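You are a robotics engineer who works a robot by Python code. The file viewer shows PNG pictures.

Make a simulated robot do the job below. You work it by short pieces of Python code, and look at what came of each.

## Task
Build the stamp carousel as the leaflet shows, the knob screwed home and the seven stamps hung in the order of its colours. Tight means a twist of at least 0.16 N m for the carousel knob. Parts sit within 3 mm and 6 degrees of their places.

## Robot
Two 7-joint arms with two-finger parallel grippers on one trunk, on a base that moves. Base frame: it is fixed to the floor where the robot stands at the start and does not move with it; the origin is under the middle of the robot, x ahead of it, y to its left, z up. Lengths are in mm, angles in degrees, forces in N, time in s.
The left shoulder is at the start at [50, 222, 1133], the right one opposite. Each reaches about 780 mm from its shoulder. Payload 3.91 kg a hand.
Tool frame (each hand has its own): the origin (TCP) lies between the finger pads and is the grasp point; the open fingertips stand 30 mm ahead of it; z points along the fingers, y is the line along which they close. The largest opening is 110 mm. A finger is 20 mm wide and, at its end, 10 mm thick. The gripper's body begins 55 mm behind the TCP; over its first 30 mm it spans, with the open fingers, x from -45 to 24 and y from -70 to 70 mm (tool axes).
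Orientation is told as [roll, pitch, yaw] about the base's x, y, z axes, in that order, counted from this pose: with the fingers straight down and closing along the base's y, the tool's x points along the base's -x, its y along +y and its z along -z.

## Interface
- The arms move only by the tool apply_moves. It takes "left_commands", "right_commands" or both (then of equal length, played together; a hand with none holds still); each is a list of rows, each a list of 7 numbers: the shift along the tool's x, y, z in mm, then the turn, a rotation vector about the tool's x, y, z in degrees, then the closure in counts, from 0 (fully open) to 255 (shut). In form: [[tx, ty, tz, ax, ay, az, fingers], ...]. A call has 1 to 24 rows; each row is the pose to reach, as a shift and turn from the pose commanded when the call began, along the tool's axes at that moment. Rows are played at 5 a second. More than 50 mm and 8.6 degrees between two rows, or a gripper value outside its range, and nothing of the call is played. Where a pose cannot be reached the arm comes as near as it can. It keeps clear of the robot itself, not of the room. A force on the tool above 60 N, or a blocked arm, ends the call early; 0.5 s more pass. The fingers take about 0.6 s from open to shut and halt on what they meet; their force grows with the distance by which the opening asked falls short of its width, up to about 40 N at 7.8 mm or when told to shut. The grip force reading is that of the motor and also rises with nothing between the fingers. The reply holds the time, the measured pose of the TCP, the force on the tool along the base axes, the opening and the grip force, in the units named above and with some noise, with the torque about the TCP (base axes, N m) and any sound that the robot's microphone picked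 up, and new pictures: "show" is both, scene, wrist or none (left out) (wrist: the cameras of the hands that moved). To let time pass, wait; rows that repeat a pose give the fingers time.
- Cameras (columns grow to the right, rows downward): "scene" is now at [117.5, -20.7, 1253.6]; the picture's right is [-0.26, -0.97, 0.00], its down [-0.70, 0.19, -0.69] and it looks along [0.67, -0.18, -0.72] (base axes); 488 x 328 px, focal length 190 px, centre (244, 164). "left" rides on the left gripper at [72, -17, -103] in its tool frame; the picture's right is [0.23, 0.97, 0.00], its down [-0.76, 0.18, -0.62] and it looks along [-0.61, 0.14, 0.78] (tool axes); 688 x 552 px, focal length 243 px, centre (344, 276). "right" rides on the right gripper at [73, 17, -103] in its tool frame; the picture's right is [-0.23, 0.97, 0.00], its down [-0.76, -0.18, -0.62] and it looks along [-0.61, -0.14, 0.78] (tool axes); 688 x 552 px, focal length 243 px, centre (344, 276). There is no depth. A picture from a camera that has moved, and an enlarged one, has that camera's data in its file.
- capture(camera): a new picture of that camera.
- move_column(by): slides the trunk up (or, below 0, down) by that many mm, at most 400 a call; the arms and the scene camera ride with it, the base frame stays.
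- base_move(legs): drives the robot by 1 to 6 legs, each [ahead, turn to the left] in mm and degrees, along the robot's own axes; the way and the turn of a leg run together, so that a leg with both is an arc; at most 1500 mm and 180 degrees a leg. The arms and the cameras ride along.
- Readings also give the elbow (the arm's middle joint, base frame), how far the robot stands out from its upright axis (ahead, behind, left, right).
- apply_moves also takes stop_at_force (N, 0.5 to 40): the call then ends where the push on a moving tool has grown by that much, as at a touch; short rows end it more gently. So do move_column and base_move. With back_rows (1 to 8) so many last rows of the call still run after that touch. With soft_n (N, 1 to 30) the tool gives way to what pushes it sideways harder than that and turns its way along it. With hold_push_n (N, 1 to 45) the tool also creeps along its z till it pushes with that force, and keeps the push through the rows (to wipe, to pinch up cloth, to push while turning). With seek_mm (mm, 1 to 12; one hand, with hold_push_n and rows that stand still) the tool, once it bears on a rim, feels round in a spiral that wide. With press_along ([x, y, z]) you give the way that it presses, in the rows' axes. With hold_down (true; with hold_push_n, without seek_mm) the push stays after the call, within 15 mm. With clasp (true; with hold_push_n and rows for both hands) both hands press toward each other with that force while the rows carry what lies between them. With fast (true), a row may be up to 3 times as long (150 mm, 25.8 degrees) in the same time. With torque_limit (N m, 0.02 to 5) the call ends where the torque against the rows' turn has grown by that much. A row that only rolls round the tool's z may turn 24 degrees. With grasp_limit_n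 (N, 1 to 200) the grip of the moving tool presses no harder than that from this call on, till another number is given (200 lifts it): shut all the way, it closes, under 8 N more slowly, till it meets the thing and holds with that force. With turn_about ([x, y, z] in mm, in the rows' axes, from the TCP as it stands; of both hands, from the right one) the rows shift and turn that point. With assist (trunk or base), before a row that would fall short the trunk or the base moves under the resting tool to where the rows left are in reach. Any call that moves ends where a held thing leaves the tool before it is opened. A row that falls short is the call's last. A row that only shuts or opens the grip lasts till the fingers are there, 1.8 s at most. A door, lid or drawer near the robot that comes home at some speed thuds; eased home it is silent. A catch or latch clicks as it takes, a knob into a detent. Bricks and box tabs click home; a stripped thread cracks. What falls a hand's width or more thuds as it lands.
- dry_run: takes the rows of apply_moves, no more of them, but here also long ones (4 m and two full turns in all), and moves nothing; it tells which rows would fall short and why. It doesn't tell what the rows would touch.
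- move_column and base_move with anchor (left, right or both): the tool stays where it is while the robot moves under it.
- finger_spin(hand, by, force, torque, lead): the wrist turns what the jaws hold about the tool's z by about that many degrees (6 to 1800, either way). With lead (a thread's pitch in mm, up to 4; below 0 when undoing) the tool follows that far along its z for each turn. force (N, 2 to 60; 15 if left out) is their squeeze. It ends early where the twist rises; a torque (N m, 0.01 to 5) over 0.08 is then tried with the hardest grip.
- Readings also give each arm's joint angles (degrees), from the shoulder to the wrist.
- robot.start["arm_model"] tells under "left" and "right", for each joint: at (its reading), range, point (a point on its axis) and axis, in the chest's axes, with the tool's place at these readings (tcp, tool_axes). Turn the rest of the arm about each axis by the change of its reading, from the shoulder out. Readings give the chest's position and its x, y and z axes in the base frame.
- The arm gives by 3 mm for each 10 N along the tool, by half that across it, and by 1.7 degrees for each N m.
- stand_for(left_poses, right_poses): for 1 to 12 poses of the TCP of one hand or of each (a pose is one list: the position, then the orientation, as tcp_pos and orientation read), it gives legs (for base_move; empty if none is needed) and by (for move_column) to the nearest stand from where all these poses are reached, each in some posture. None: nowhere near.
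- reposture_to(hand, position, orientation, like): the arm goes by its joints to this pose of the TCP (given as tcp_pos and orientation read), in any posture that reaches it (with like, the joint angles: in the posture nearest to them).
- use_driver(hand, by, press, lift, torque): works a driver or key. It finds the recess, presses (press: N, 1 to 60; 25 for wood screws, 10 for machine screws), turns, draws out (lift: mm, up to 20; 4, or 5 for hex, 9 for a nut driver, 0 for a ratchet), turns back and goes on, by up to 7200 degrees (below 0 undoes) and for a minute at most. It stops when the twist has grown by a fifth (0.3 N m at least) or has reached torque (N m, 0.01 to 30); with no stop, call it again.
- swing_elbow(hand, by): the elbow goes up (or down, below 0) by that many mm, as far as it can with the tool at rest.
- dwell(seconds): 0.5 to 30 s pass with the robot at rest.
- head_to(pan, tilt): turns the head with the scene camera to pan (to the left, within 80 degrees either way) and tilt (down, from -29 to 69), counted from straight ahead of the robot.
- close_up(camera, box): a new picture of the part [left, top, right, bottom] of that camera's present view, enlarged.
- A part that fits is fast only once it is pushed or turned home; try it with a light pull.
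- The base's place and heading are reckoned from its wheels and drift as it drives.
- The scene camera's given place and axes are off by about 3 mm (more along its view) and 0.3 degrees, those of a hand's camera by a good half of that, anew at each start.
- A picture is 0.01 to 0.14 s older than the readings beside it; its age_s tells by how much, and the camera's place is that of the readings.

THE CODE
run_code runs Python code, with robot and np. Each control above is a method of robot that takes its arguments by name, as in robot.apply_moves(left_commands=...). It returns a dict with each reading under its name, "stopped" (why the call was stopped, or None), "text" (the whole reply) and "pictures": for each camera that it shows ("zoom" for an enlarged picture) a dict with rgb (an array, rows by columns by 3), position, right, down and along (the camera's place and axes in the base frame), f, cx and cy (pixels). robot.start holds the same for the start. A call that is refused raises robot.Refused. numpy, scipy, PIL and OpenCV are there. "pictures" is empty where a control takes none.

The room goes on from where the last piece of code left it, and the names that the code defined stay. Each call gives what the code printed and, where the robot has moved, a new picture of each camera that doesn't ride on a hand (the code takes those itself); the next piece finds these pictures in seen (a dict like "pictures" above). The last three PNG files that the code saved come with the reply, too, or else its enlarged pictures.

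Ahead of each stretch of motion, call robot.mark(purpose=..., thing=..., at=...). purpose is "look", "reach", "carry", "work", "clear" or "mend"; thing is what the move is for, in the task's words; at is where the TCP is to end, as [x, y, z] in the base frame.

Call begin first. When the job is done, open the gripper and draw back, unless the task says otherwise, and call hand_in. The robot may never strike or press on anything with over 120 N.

Request:
begin()

```text
The code runs in /workdir/runs/start0.
time: 0.0
left_tcp_pos: [402.9, -10.4, 1107.0]
left_orientation: [0.1, 0.0, 0.1]
left_wrist_force: [-0.4, 0.1, -0.1]
left_moment: [0.02, 0.02, 0.0]
left_gripper_width: 110.0
left_grasp_force: 0.1
left_joint angles: [103.2, 10.1, -75.3, 86.7, 102.5, -107.4, 80.2]
left_elbow: [339.4, 255.6, 1204.2]
right_tcp_pos: [324.2, -333.9, 1111.9]
right_orientation: [-0.1, 0.1, -0.1]
right_wrist_force: [0.8, 0.3, 0.0]
right_moment: [-0.03, -0.01, -0.04]
right_gripper_width: 109.9
right_grasp_force: 0.1
right_joint angles: [-7.6, 114.0, 29.2, 117.0, -59.3, 96.3, -143.4]
right_elbow: [80.5, -490.3, 1261.2]
trunk travel left (down, up): [-375.0, 107.0]
robot x, y, heading: [2.3, -1.5, 0.2]
stands out: [448.0, 293.0, 318.0, 563.0]
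chest position: [-0.2, -1.1, 1133.4]
chest axes: [[1.0, 0.0, 0.0], [0.0, 1.0, 0.0], [0.0, 0.0, 1.0]]
head pan, tilt: [-15.0, 46.4]
at 0 s; pictures: scene
```

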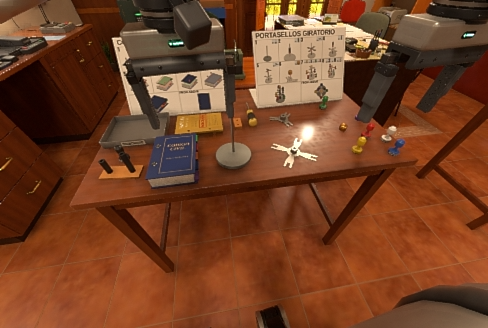

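```python
from PIL import Image
import json
def save(p,name,scale=1):
    im=Image.fromarray(np.asarray(p['rgb']).astype(np.uint8))
    if scale!=1: im=im.resize((int(im.width*scale),int(im.height*scale)),Image.LANCZOS)
    im.save(name)
print(robot.start.keys())
print(robot.start['arm_model'])
r=robot.close_up(camera='scene',box=[245,20,355,115])
print(r['text'])
p=r['pictures']['zoom']; print({k:(v if k!='rgb' else v.shape) for k,v in p.items()})
save(p,'a.png')
r=robot.close_up(camera='scene',box=[200,90,420,190]); save(r['pictures']['zoom'],'b.png')
r=robot.close_up(camera='scene',box=[90,20,250,200]); save(r['pictures']['zoom'],'c.png')
```

```text
dict_keys(['stopped', 'text', 'time', 'left_tcp_pos', 'left_orientation', 'left_wrist_force', 'left_moment', 'left_gripper_width', 'left_grasp_force', 'left_joint angles', 'left_elbow', 'right_tcp_pos', 'right_orientation', 'right_wrist_force', 'right_moment', 'right_gripper_width', 'right_grasp_force', 'right_joint angles', 'right_elbow', 'trunk travel left (down, up)', 'robot x, y, heading', 'stands out', 'chest position', 'chest axes', 'head pan, tilt', 'pictures', 'arm_model'])
{'left': {'at': [103.15, 10.12, -75.27, 86.67, 102.52, -107.37, 80.19], 'range': [[-66.0, 170.0], [-23.0, 147.0], [-147.0, 147.0], [2.0, 144.0], [-164.0, 164.0], [-115.0, 115.0], [-172.0, 172.0]], 'point': [[50.0, 157.8, 0.0], [50.0, 222.2, 0.0], [135.6, 237.9, 20.0], [337.4, 255.5, 72.4], [371.5, 173.5, 104.0], [403.5, -10.7, 162.6], [403.5, -10.7, 107.6]], 'axis': [[0.0, -1.0, 0.0], [-0.2275, 0.0, 0.9738], [-0.9586, -0.1757, -0.224], [0.2635, -0.2503, -0.9316], [-0.1632, 0.9403, -0.2988], [-0.9853, -0.171, 0.0], [-0.0001, 0.0002, 1.0]], 'slides': [False, False, False, False, False, False, False], 'tcp': [403.5, -10.7, -27.4], 'tool_axes': [[-1.0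, -0.0006, -0.0001], [-0.0006, 1.0, -0.0002], [0.0001, -0.0002, -1.0]]}, 'right': {'at': [-7.58, 114.01, 29.23, 116.97, -59.3, 96.26, -143.45], 'range': [[-66.0, 170.0], [-23.0, 147.0], [-147.0, 147.0], [2.0, 144.0], [-164.0, 164.0], [-115.0, 115.0], [-172.0, 172.0]], 'point': [[50.0, -157.8, 0.0], [50.0, -222.2, 0.0], [54.8, -303.8, 36.0], [84.5, -490.1, 126.6], [167.4, -450.1, 146.7], [323.9, -334.3, 168.0], [323.9, -334.3, 113.0]], 'axis': [[0.0, -1.0, 0.0], [-0.9913, 0.0, 0.132], [0.0537, -0.9135, 0.4034], [-0.3788, 0.3551, 0.8546], [0.7991, 0.5913, 0.1085], [-0.5948, 0.8039, -0.0003], [-0.0003, -0.0005, -1.0]], 'slides': [False, False, False, False, False, False, False], 'tcp': [323.9, -334.4, -22.0], 'tool_axes': [[-1.0, 0.0009, 0.0003], [0.0009, 1.0, -0.0005], [-0.0003, -0.0005, -1.0]]}}
3.45 times; it has an f, cx and cy of its own
{'position': array([ 117.5,  -20.7, 1253.6]), 'right': array([-0.258 , -0.9661,  0.    ]), 'down': array([-0.6993,  0.1868, -0.69  ]), 'along': array([ 0.6666, -0.178 , -0.7238]), 'f': 656.1, 'cx': 50.7, 'cy': 497.2, 'age_s': 0.028, 'rgb': (328, 488, 3)}
at 0 s; pictures: a.png, b.png, c.png
```

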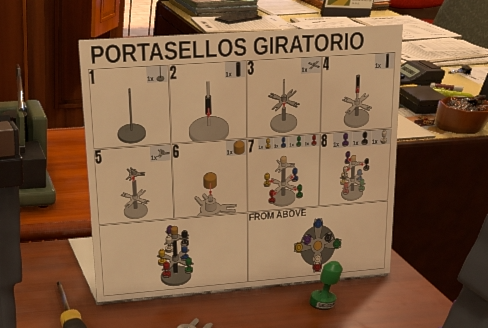

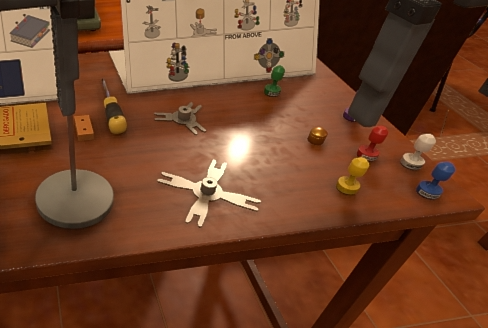

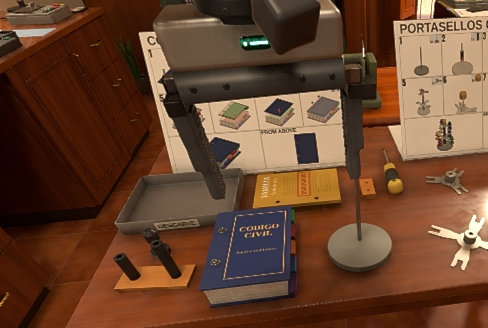

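```python
def zoom(cam,box,name,scale=2):
    r=robot.close_up(camera=cam,box=box); p=r['pictures']['zoom']; save(p,name,scale); return p
zoom('scene',[252,36,302,70],'a.png')
zoom('scene',[298,34,348,68],'b.png')
zoom('scene',[254,58,304,92],'c.png')
```

```text
at 0 s; pictures: a.png, b.png, c.png
```

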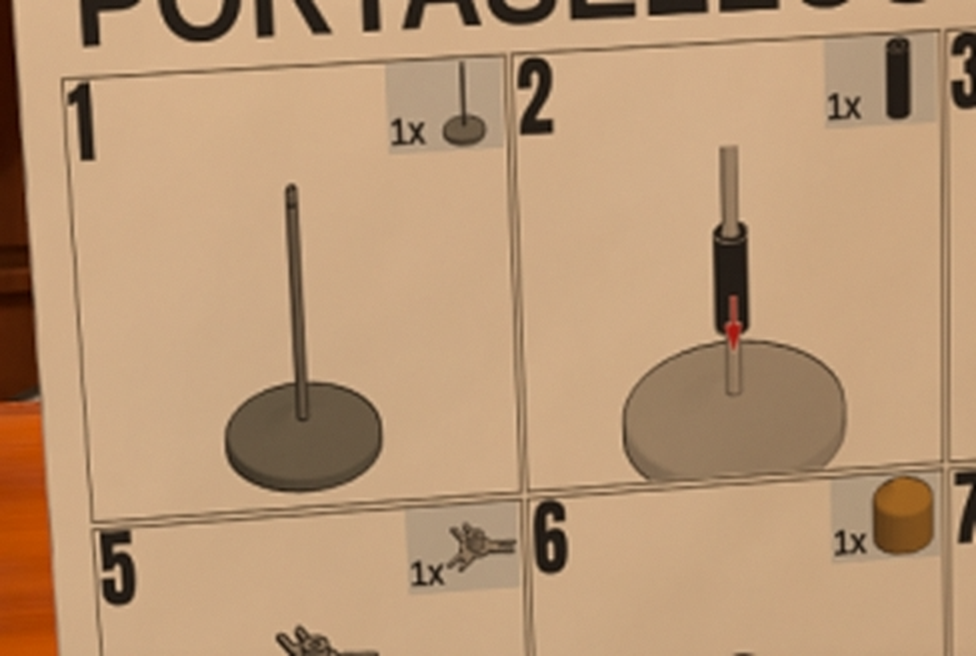

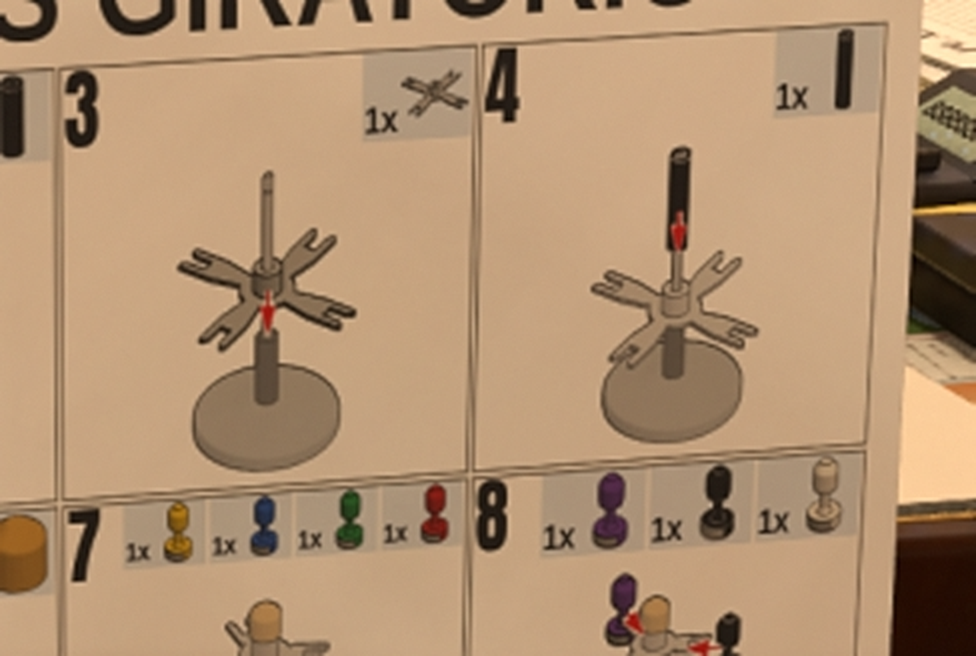

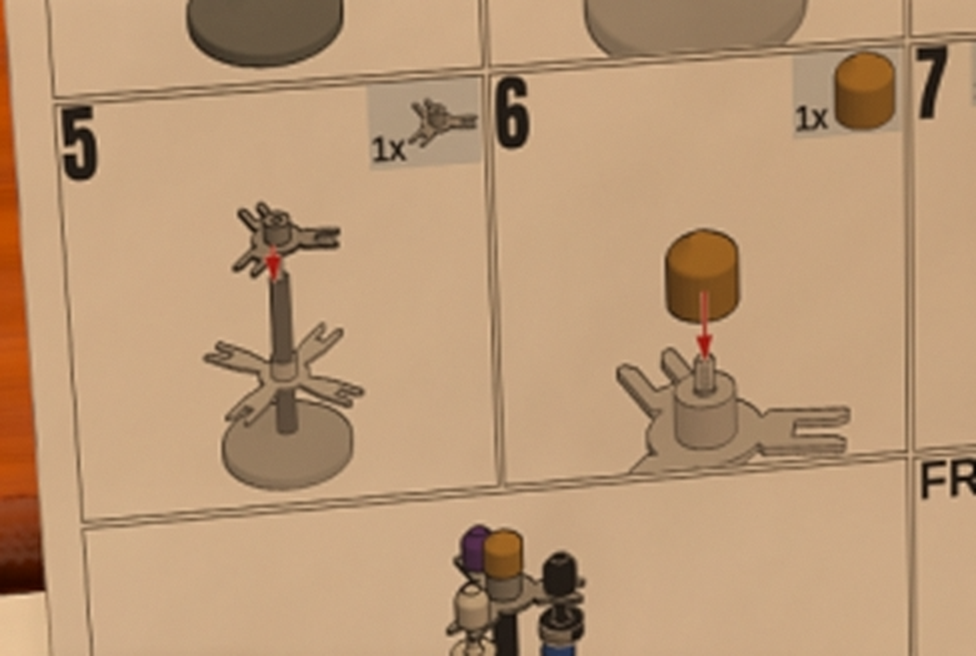

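```python
zoom('scene',[298,56,348,90],'a.png')
zoom('scene',[258,78,308,112],'b.png')
zoom('scene',[298,78,348,112],'c.png')
```

```text
at 0 s; pictures: a.png, b.png, c.png
```

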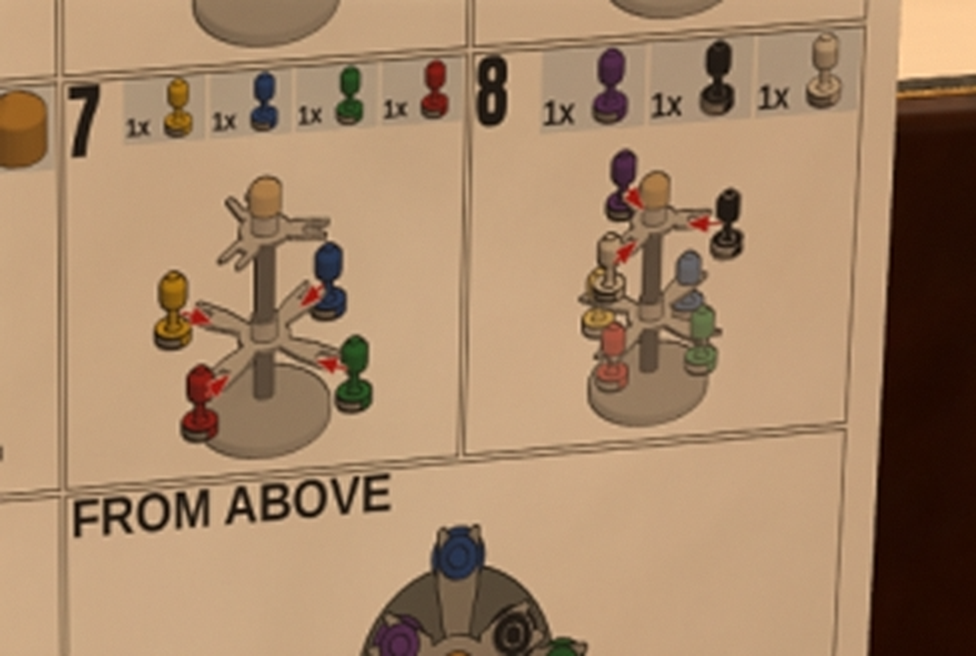

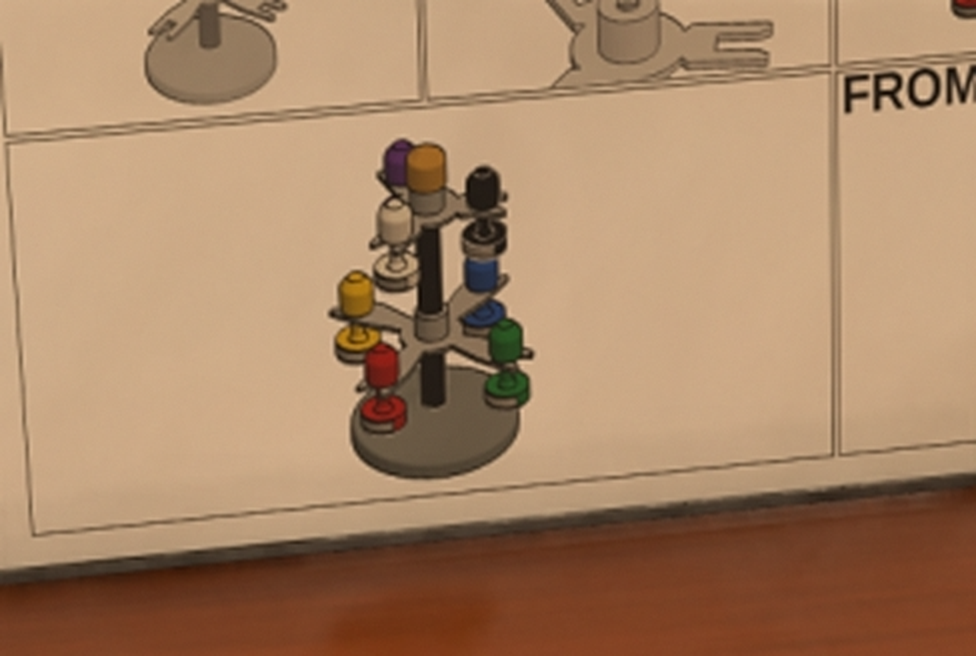

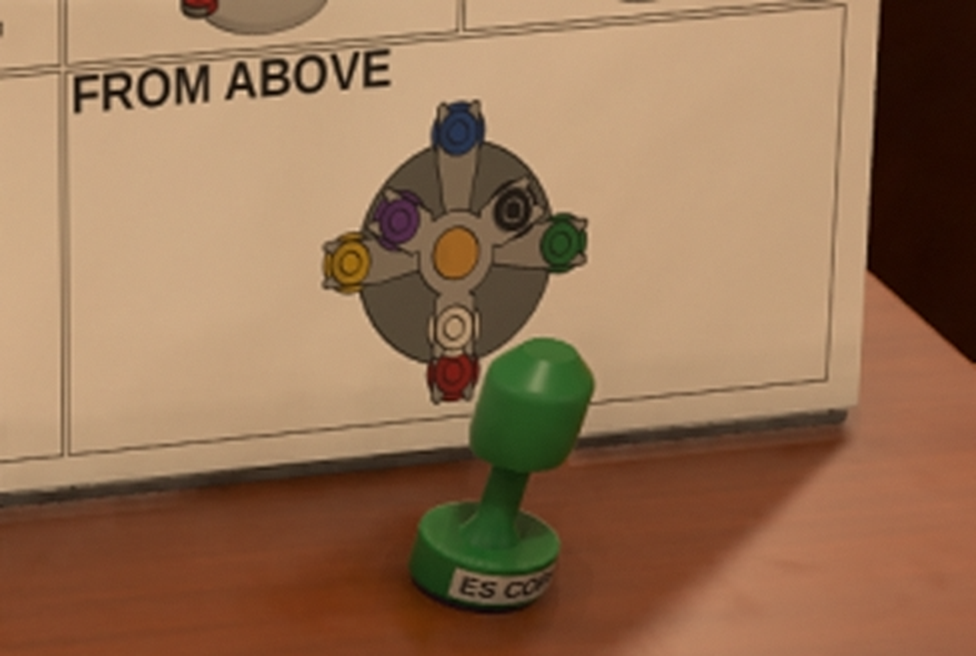

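```python
Z={}
Z['sleeves']=zoom('scene',[92,136,152,186],'a.png')
Z['base']=zoom('scene',[195,110,275,176],'b.png')
Z['stamps']=zoom('scene',[332,112,412,166],'c.png')
```

```text
at 0 s; pictures: a.png, b.png, c.png
```

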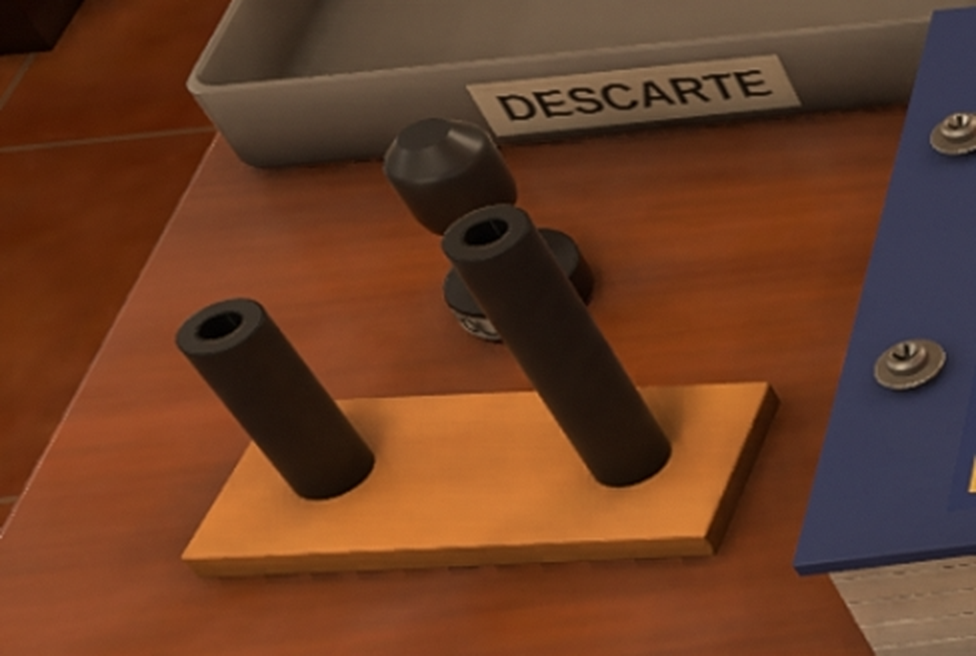

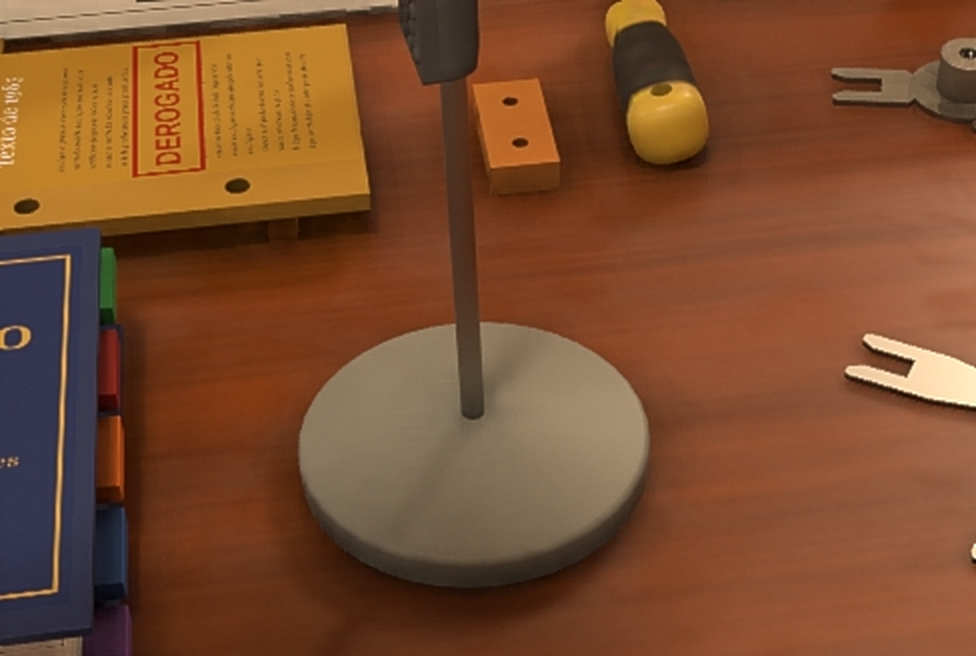

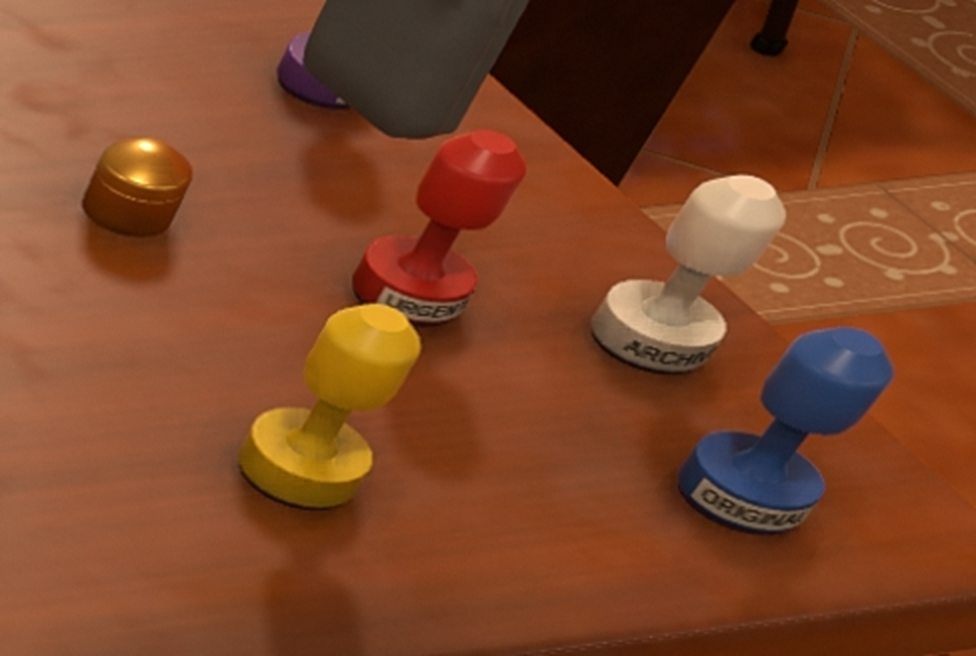

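```python
Z['wheels']=zoom('scene',[255,105,335,175],'a.png')
L0=robot.capture(camera='left')['pictures']['left']; save(L0,'b.png',1.5)
R0=robot.capture(camera='right')['pictures']['right']; save(R0,'c.png',1.5)
for p in (L0,R0): print({k:(v if k!='rgb' else v.shape) for k,v in p.items()})
```

```text
{'position': array([ 331.1,  -26.6, 1208.6]), 'right': array([-0.2278,  0.9737,  0.002 ]), 'down': array([0.7626, 0.1772, 0.6222]), 'along': array([ 0.6055,  0.1433, -0.7828]), 'f': 243.4, 'cx': 344.0, 'cy': 276.0, 'age_s': 0.026, 'rgb': (552, 688, 3)}
{'position': array([ 252.3, -317.6, 1214.5]), 'right': array([0.2272, 0.9738, 0.0012]), 'down': array([ 0.7622, -0.1787,  0.6222]), 'along': array([ 0.6062, -0.1405, -0.7829]), 'f': 243.4, 'cx': 344.0, 'cy': 276.0, 'age_s': 0.019, 'rgb': (552, 688, 3)}
at 0 s; pictures: a.png, b.png, c.png
```

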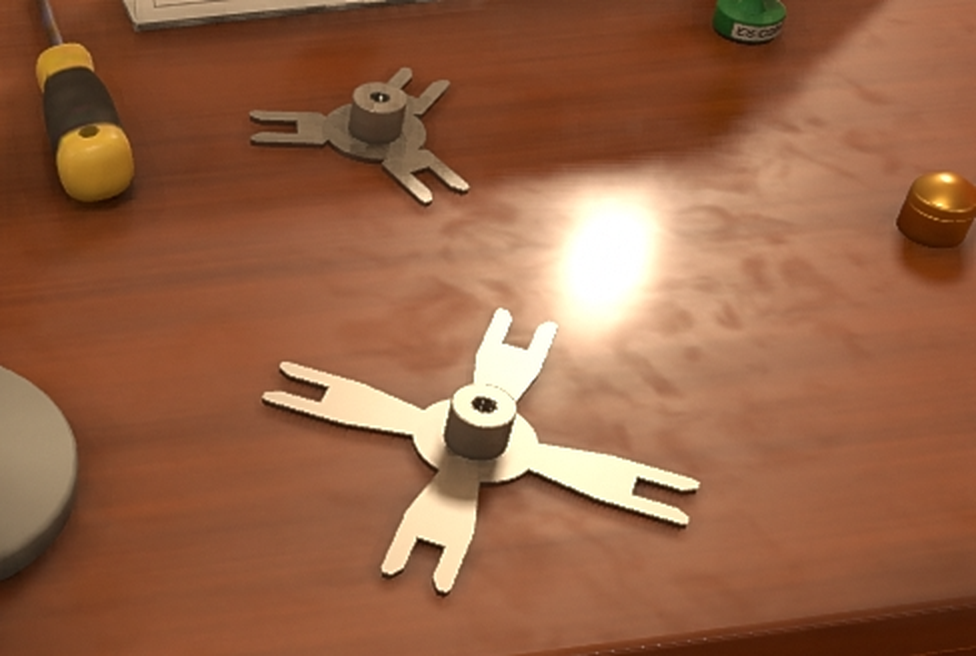

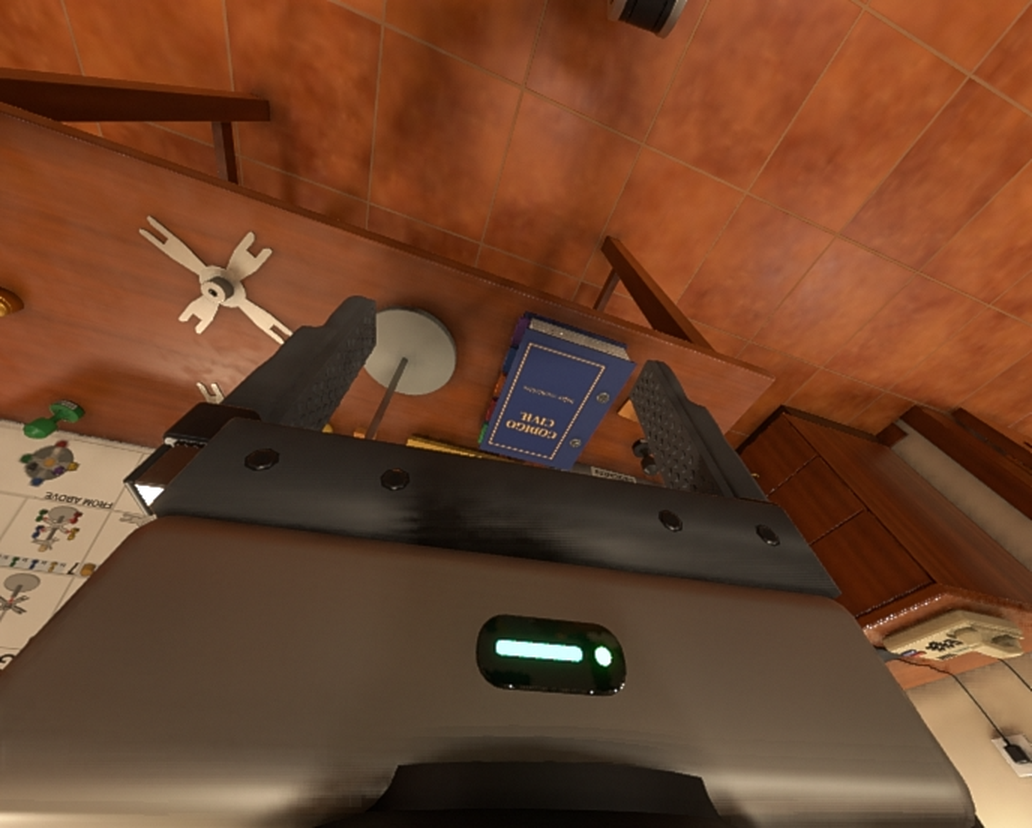

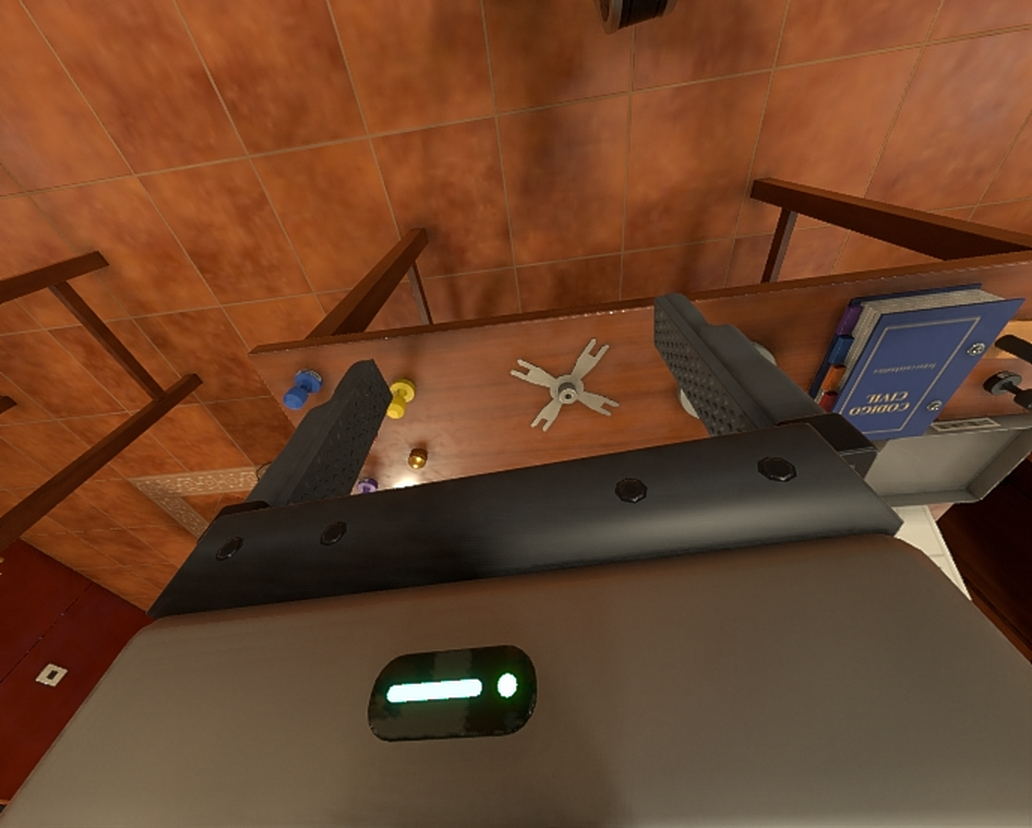

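```python
def ray(p,u,v):
    d=np.array(p['along'])+np.array(p['right'])*(u-p['cx'])/p['f']+np.array(p['down'])*(v-p['cy'])/p['f']
    return np.array(p['position'],float), d/np.linalg.norm(d)
def onz(p,u,v,z):
    o,d=ray(p,u,v); return o+d*(z-o[2])/d[2]
def proj(p,X):
    X=np.asarray(X,float); d=X-np.array(p['position'])
    a=d@np.array(p['along'])
    return np.stack([p['cx']+p['f']*(d@np.array(p['right']))/a, p['cy']+p['f']*(d@np.array(p['down']))/a],-1)
def tri(obs):
    A=np.zeros((3,3)); b=np.zeros(3)
    for p,u,v in obs:
        o,d=ray(p,u,v); M=np.eye(3)-np.outer(d,d); A+=M; b+=M@o
    X=np.linalg.solve(A,b)
    res=[]
    for p,u,v in obs:
        o,d=ray(p,u,v); res.append(np.linalg.norm(np.cross(X-o,d)))
    return X,np.round(res,2)
Z['Lw']=zoom('left',[80,130,210,240],'a.png',1.5)
Z['Rw']=zoom('right',[325,210,430,300],'b.png',1.5)
Z['Lb']=zoom('left',[215,190,325,300],'c.png',1.5)
for k in Z: print(k,Z[k]['f'],Z[k]['cx'],Z[k]['cy'],Z[k]['rgb'].shape)
```

```text
sleeves 1246.6 1044.3 183.7 (328, 488, 3)
base 944.4 288.7 268.4 (328, 488, 3)
stamps 1154.2 -533.5 315.9 (328, 488, 3)
wheels 890.4 5.0 276.5 (328, 488, 3)
Lw 1221.4 1342.6 732.7 (552, 688, 3)
Rw 1492.8 138.5 404.8 (552, 688, 3)
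Lb 1221.4 715.3 431.6 (552, 688, 3)
at 0 s; pictures: a.png, b.png, c.png
```

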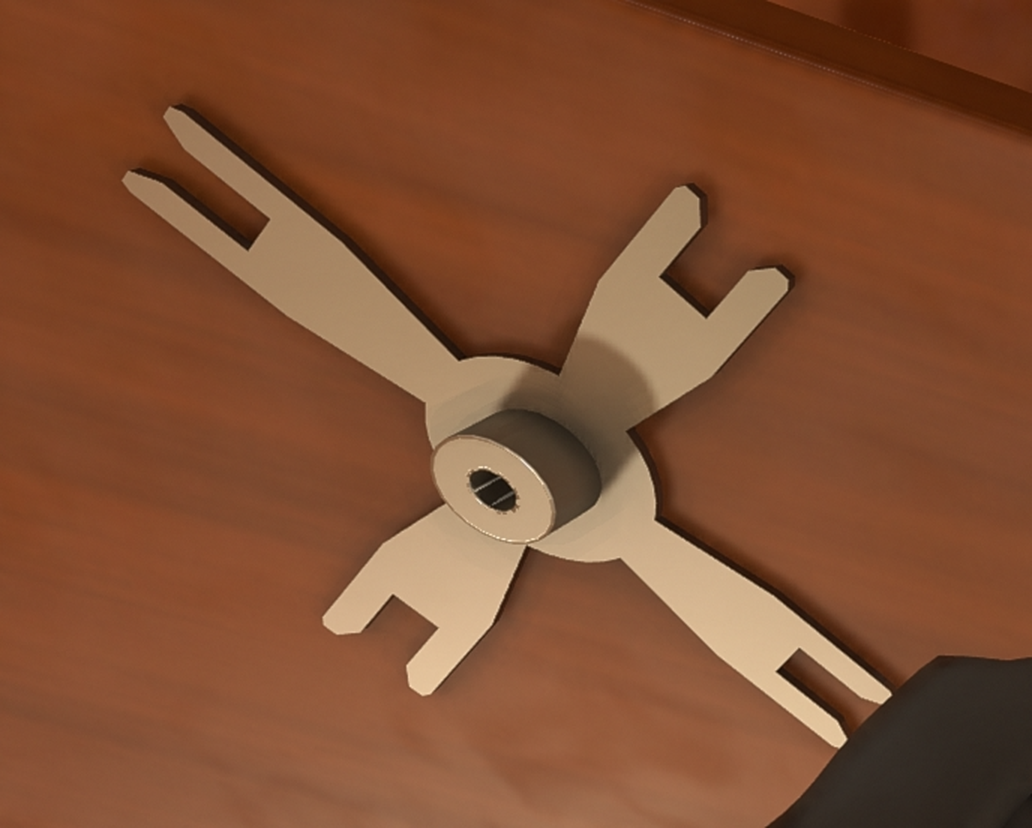

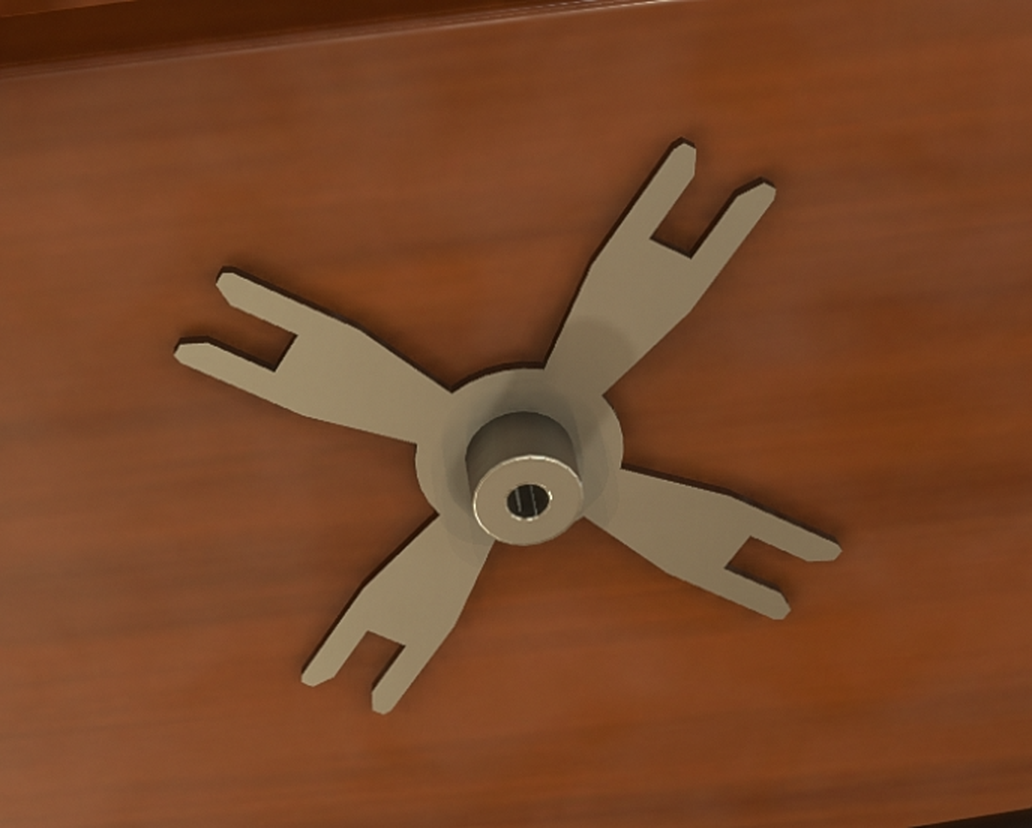

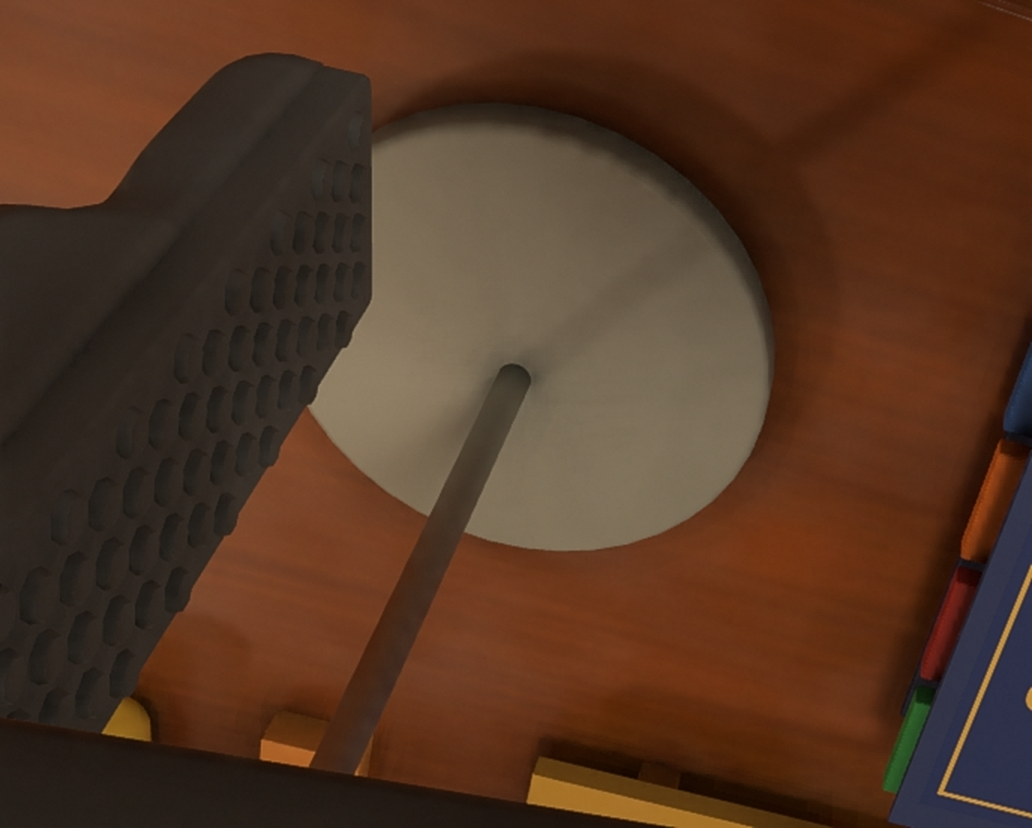

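```python
np.set_printoptions(precision=1,suppress=True)
def O(k,u,v,s): return (Z[k],u/s,v/s)
print(tri([O('Lw',493,489,1.5),O('Rw',528,501,1.5),O('wheels',484,404,2)]))
print(tri([O('Lw',493,489,1.5),O('Rw',528,501,1.5)]))
Lp=[(269,219),(249,249),(661,276),(708,318),(800,648),(777,670),(438,628),(394,595)]
Rp=[(298,335),(275,371),(651,238),(691,258),(750,537),(725,568),(405,646),(367,631)]
P=[]
for a,b in zip(Lp,Rp):
    X,res=tri([O('Lw',*a,1.5),O('Rw',*b,1.5)]); P.append(X); print(X,res)
P=np.array(P); c=P.mean(0); print(c, np.linalg.norm(P-c,axis=1), [np.linalg.norm(P[i]-P[i+1]) for i in (0,2,4,6)])
for i in (0,2,4,6):
    m=(P[i]+P[i+1])/2-c; print(np.degrees(np.arctan2(m[1],m[0])),np.linalg.norm(m))
for a,b in [((168,111),(218,277)),((125,177),(176,352)),((688,186),(682,143)),((785,271),(768,184)),((326,626),(305,684)),((420,694),(379,712))]:
    X,res=tri([O('Lw',*a,1.5),O('Rw',*b,1.5)]); print(X,res,np.linalg.norm(X-c))
print('pole foot',tri([O('Lb',514,379,1.5),O('base',472,411,2)]))
```

```text
(array([ 545.5, -313.8,  818.1]), array([1.9, 0.7, 1.4]))
(array([ 546.3, -313.8,  816.2]), array([1.2, 1.2]))
[ 504.5 -355.9  798.7] [0.8 0.8]
[ 512.4 -362.6  798.1] [1.1 1.1]
[ 497.8 -279.1  799.4] [0.8 0.8]
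[ 504.7 -271.4  799.1] [0.8 0.8]
[ 580.5 -265.2  799.6] [1.1 1.1]
[ 588.  -271.6  799.7] [1.3 1.3]
[ 595.2 -348.4  798.7] [1.2 1.2]
[ 588.9 -356.5  798.2] [1.2 1.2]
[ 546.5 -313.9  798.9] [59.4 59.5 59.8 59.6 59.4 59.2 59.7 60.1] [np.float64(10.408327489289487), np.float64(10.363577425802886), np.float64(9.792579238786947), np.float64(10.236350251403403)]
-129.95782623379705 59.23597172531552
139.5269926130414 59.465765957034066
50.262706016740864 59.06929423308133
-40.30867630680837 59.69300948337754
[ 487.4 -369.7  797.3] [0.8 0.8] 81.27827548321716
[ 503.  -382.7  797.8] [1. 1.] 81.39460945565872
[ 478.2 -270.5  798.3] [0.7 0.7] 80.91896918748516
[ 491.3 -254.2  798.4] [0.8 0.8] 81.32971031333766
[ 600.8 -374.1  799. ] [1.5 1.5] 81.08545436386744
[ 615.4 -358.4  797.7] [1.1 1.1] 82.06794108602716
pole foot (array([ 579.6, -106.7,  822.9]), array([0.8, 0.8]))
at 0 s; pictures: none, as the robot has not moved
```

```python
Z['Rs']=zoom('right',[180,230,300,335],'a.png',1.5)
Z['Rsl']=zoom('right',[608,200,688,290],'b.png',1.5)
Z['Lg']=zoom('left',[0,180,160,310],'c.png',1.5)
S0=robot.start['pictures']['scene']
for n,(u,v) in dict(fl=(70,204),fr=(419,162),front=(244,183)).items(): print(n,onz(S0,u,v,796))
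```

```text
fl [515.4 372.1 796. ]
fr [ 396.2 -703.9  796. ]
front [ 461.9 -112.7  796. ]
at 0 s; pictures: a.png, b.png, c.png
```

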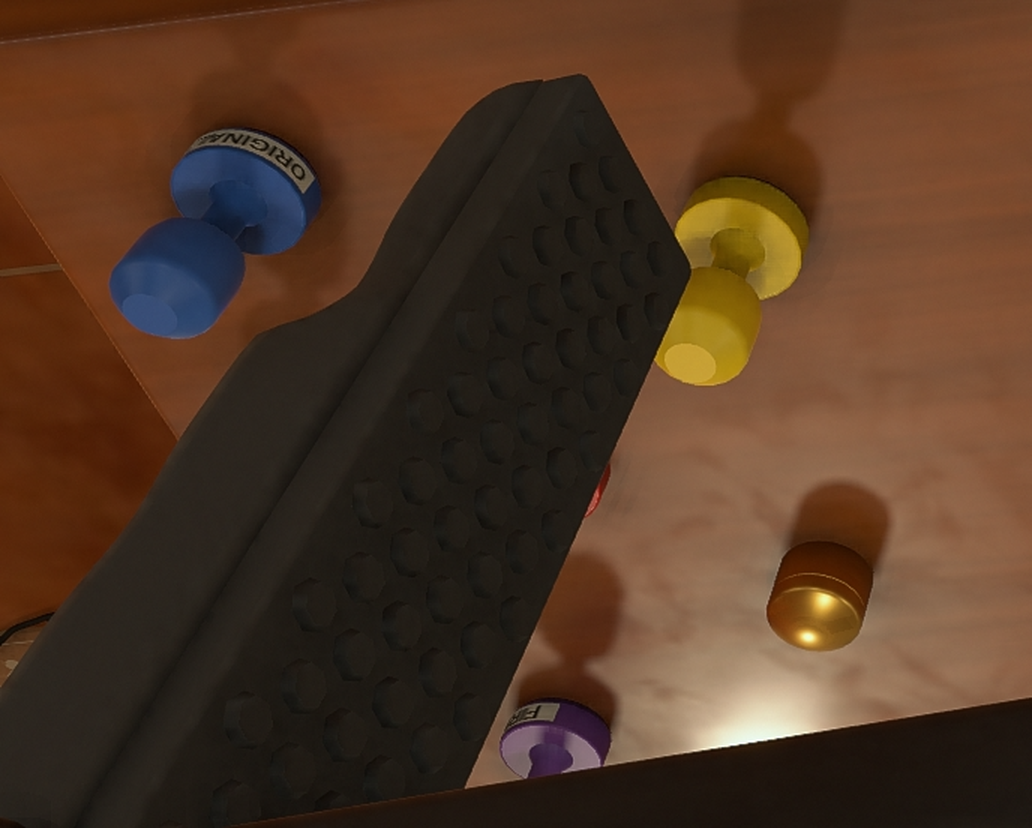

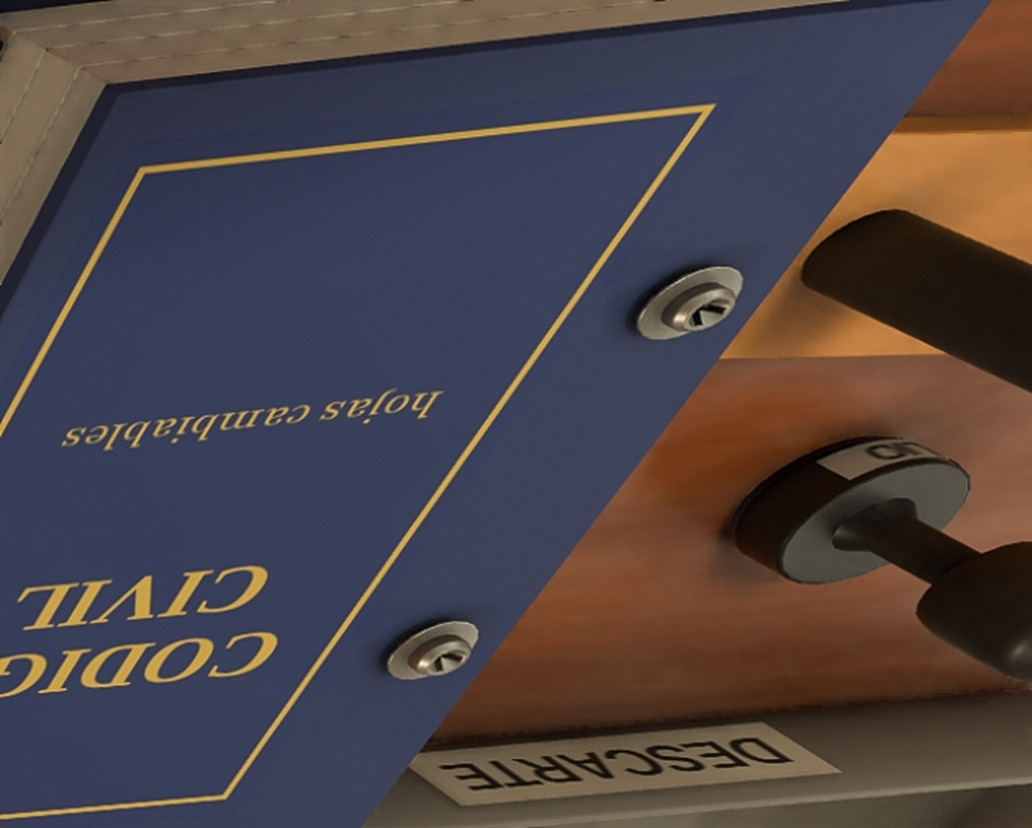

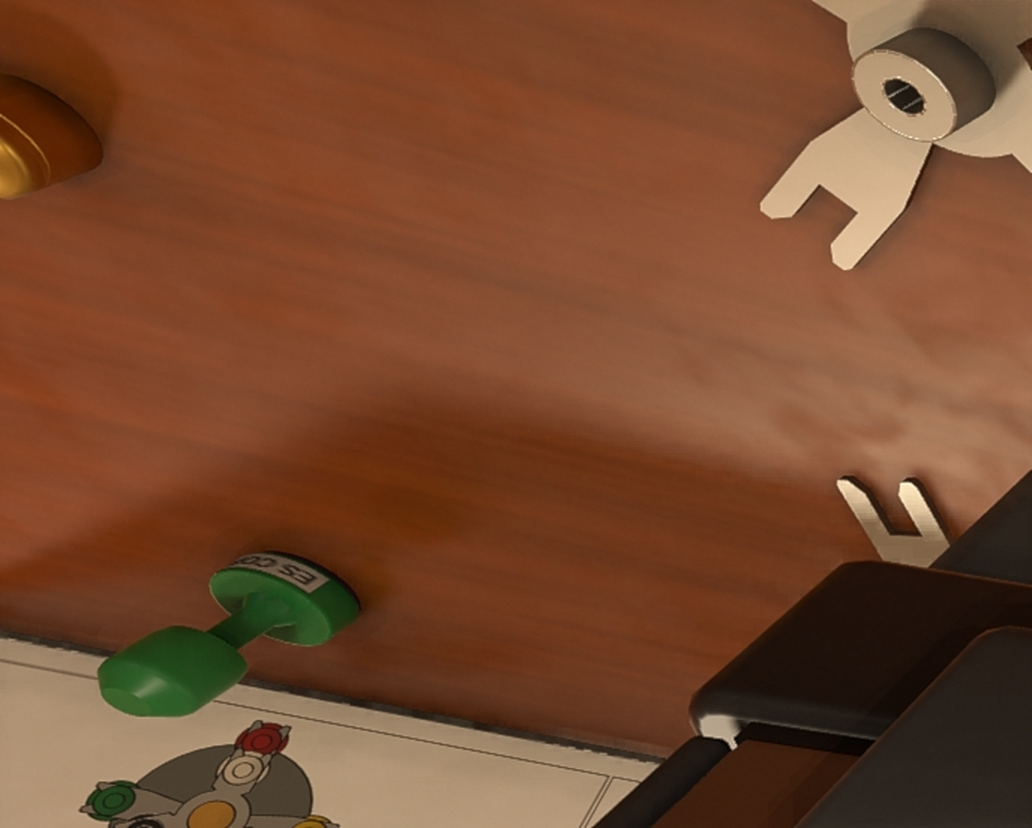

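```python
print('blue',tri([O('Rs',150,315,1.5),O('stamps',855,342,2)]))
print('yellow',tri([O('Rs',690,362,1.5),O('stamps',384,318,2)]))
Z['green']=robot.close_up(camera='scene',box=[298,78,348,112])['pictures']['zoom']
print('green',tri([O('Lg',115,695,1.5),O('green',547,351,2)]))
print('knob top',tri([O('Rs',812,632,1.5),O('stamps',148,152,2)]))
import cv2
def overlay(p,prof_list,name,scale=2):
    im=np.asarray(p['rgb']).astype(np.uint8); im=cv2.resize(im,None,fx=scale,fy=scale,interpolation=cv2.INTER_CUBIC)
    t=np.linspace(0,2*np.pi,73)
    for (x,y),prof in prof_list:
        for r,z in prof:
            X=np.stack([x+r*np.cos(t),y+r*np.sin(t),np.full_like(t,z)],1)
            uv=proj(p,X)*scale
            cv2.polylines(im,[np.round(uv*16-8).astype(np.int32)],False,(0,255,255),1,cv2.LINE_AA,4)
    Image.fromarray(im).save(name)
zt=796
for n,(u,v) in dict(red=(490,142),white=(753,187),blue=(855,342),yellow=(384,318)).items(): print(n,onz(Z['stamps'],u/2,v/2,860))
print('black',onz(Z['sleeves'],423/2,132/2,860))
for z in (802,805,808):
    print(z,'short foot',onz(Z['sleeves'],333/2,467/2,z),'long foot',onz(Z['sleeves'],629/2,456/2,z))
for z in (860,865,870,875): print(z,'short top',onz(Z['sleeves'],219/2,324/2,z))
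for z in (885,890,895,900): print(z,'long top',onz(Z['sleeves'],486/2,232/2,z))
for z in (810,812,814,818): print(z,'pole',onz(Z['base'],472/2,411/2,z),onz(Z['Lb'],514/1.5,379/1.5,z))
print('w3',onz(Z['wheels'],379/2,97/2,817))
```

```text
blue (array([ 453.4, -648.4,  856.1]), array([0.7, 0.7]))
yellow (array([ 494.6, -531.4,  856.7]), array([0.5, 0.5]))
green (array([ 766.8, -554.1,  866.4]), array([2., 2.]))
knob top (array([ 621.7, -562. ,  820.3]), array([0.4, 0.4]))
red [ 554.4 -613.3  860. ]
white [ 515.8 -670.7  860. ]
blue [ 450.8 -642.   860. ]
yellow [ 492.  -527.2  860. ]
black [658.3 248.1 860. ]
802 short foot [610.6 285.7 802. ] long foot [595.9 217.2 802. ]
805 short foot [607.3 283.6 805. ] long foot [592.8 215.6 805. ]
808 short foot [604.  281.6 808. ] long foot [589.6 214.  808. ]
860 short top [599.8 279.7 860. ]
865 short top [593.7 275.9 865. ]
870 short top [587.6 272.  870. ]
875 short top [581.4 268.2 875. ]
885 long top [585.  211.8 885. ]
890 long top [578.6 208.6 890. ]
895 long top [572.3 205.5 895. ]
900 long top [565.9 202.3 900. ]
810 pole [ 593.6 -110.   810. ] [ 587.8 -108.5  810. ]
812 pole [ 591.5 -109.6  812. ] [ 586.5 -108.1  812. ]
814 pole [ 589.4 -109.2  814. ] [ 585.3 -107.7  814. ]
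818 pole [ 585.1 -108.4  818. ] [ 582.7 -106.9  818. ]
w3 [ 749.7 -360.7  817. ]
at 0 s; pictures: 023_zoom.png
```

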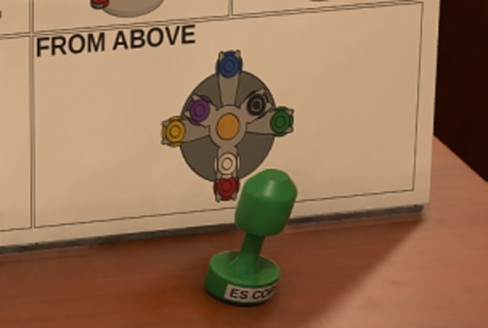

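```python
Z['Lh']=zoom('scene',[100,0,270,150],'a.png',2)
Z['Rh']=zoom('scene',[330,0,488,130],'b.png',2)
r=robot.capture(camera='scene'); print(r.keys(), r['text'])
save(r['pictures']['scene'],'c.png',2)
print(onz(S0,270,308,150), onz(S0,270,308,0))
print(onz(R0,425,20,150),onz(L0,435,24,150))
print(tri([(R0,609/1.5,33/1.5),(L0,609/1.5,18/1.5)]))
```

```text
dict_keys(['stopped', 'text', 'taken', 'pictures']) taken
[ 207.2 -170.   150. ] [ 219.4 -190.3    0. ]
[163.5 -42.4 150. ] [131.3 213.8 150. ]
(array([  23.9,  153.1, -685.3]), array([94.8, 94.8]))
at 0 s; pictures: a.png, b.png, c.png
```

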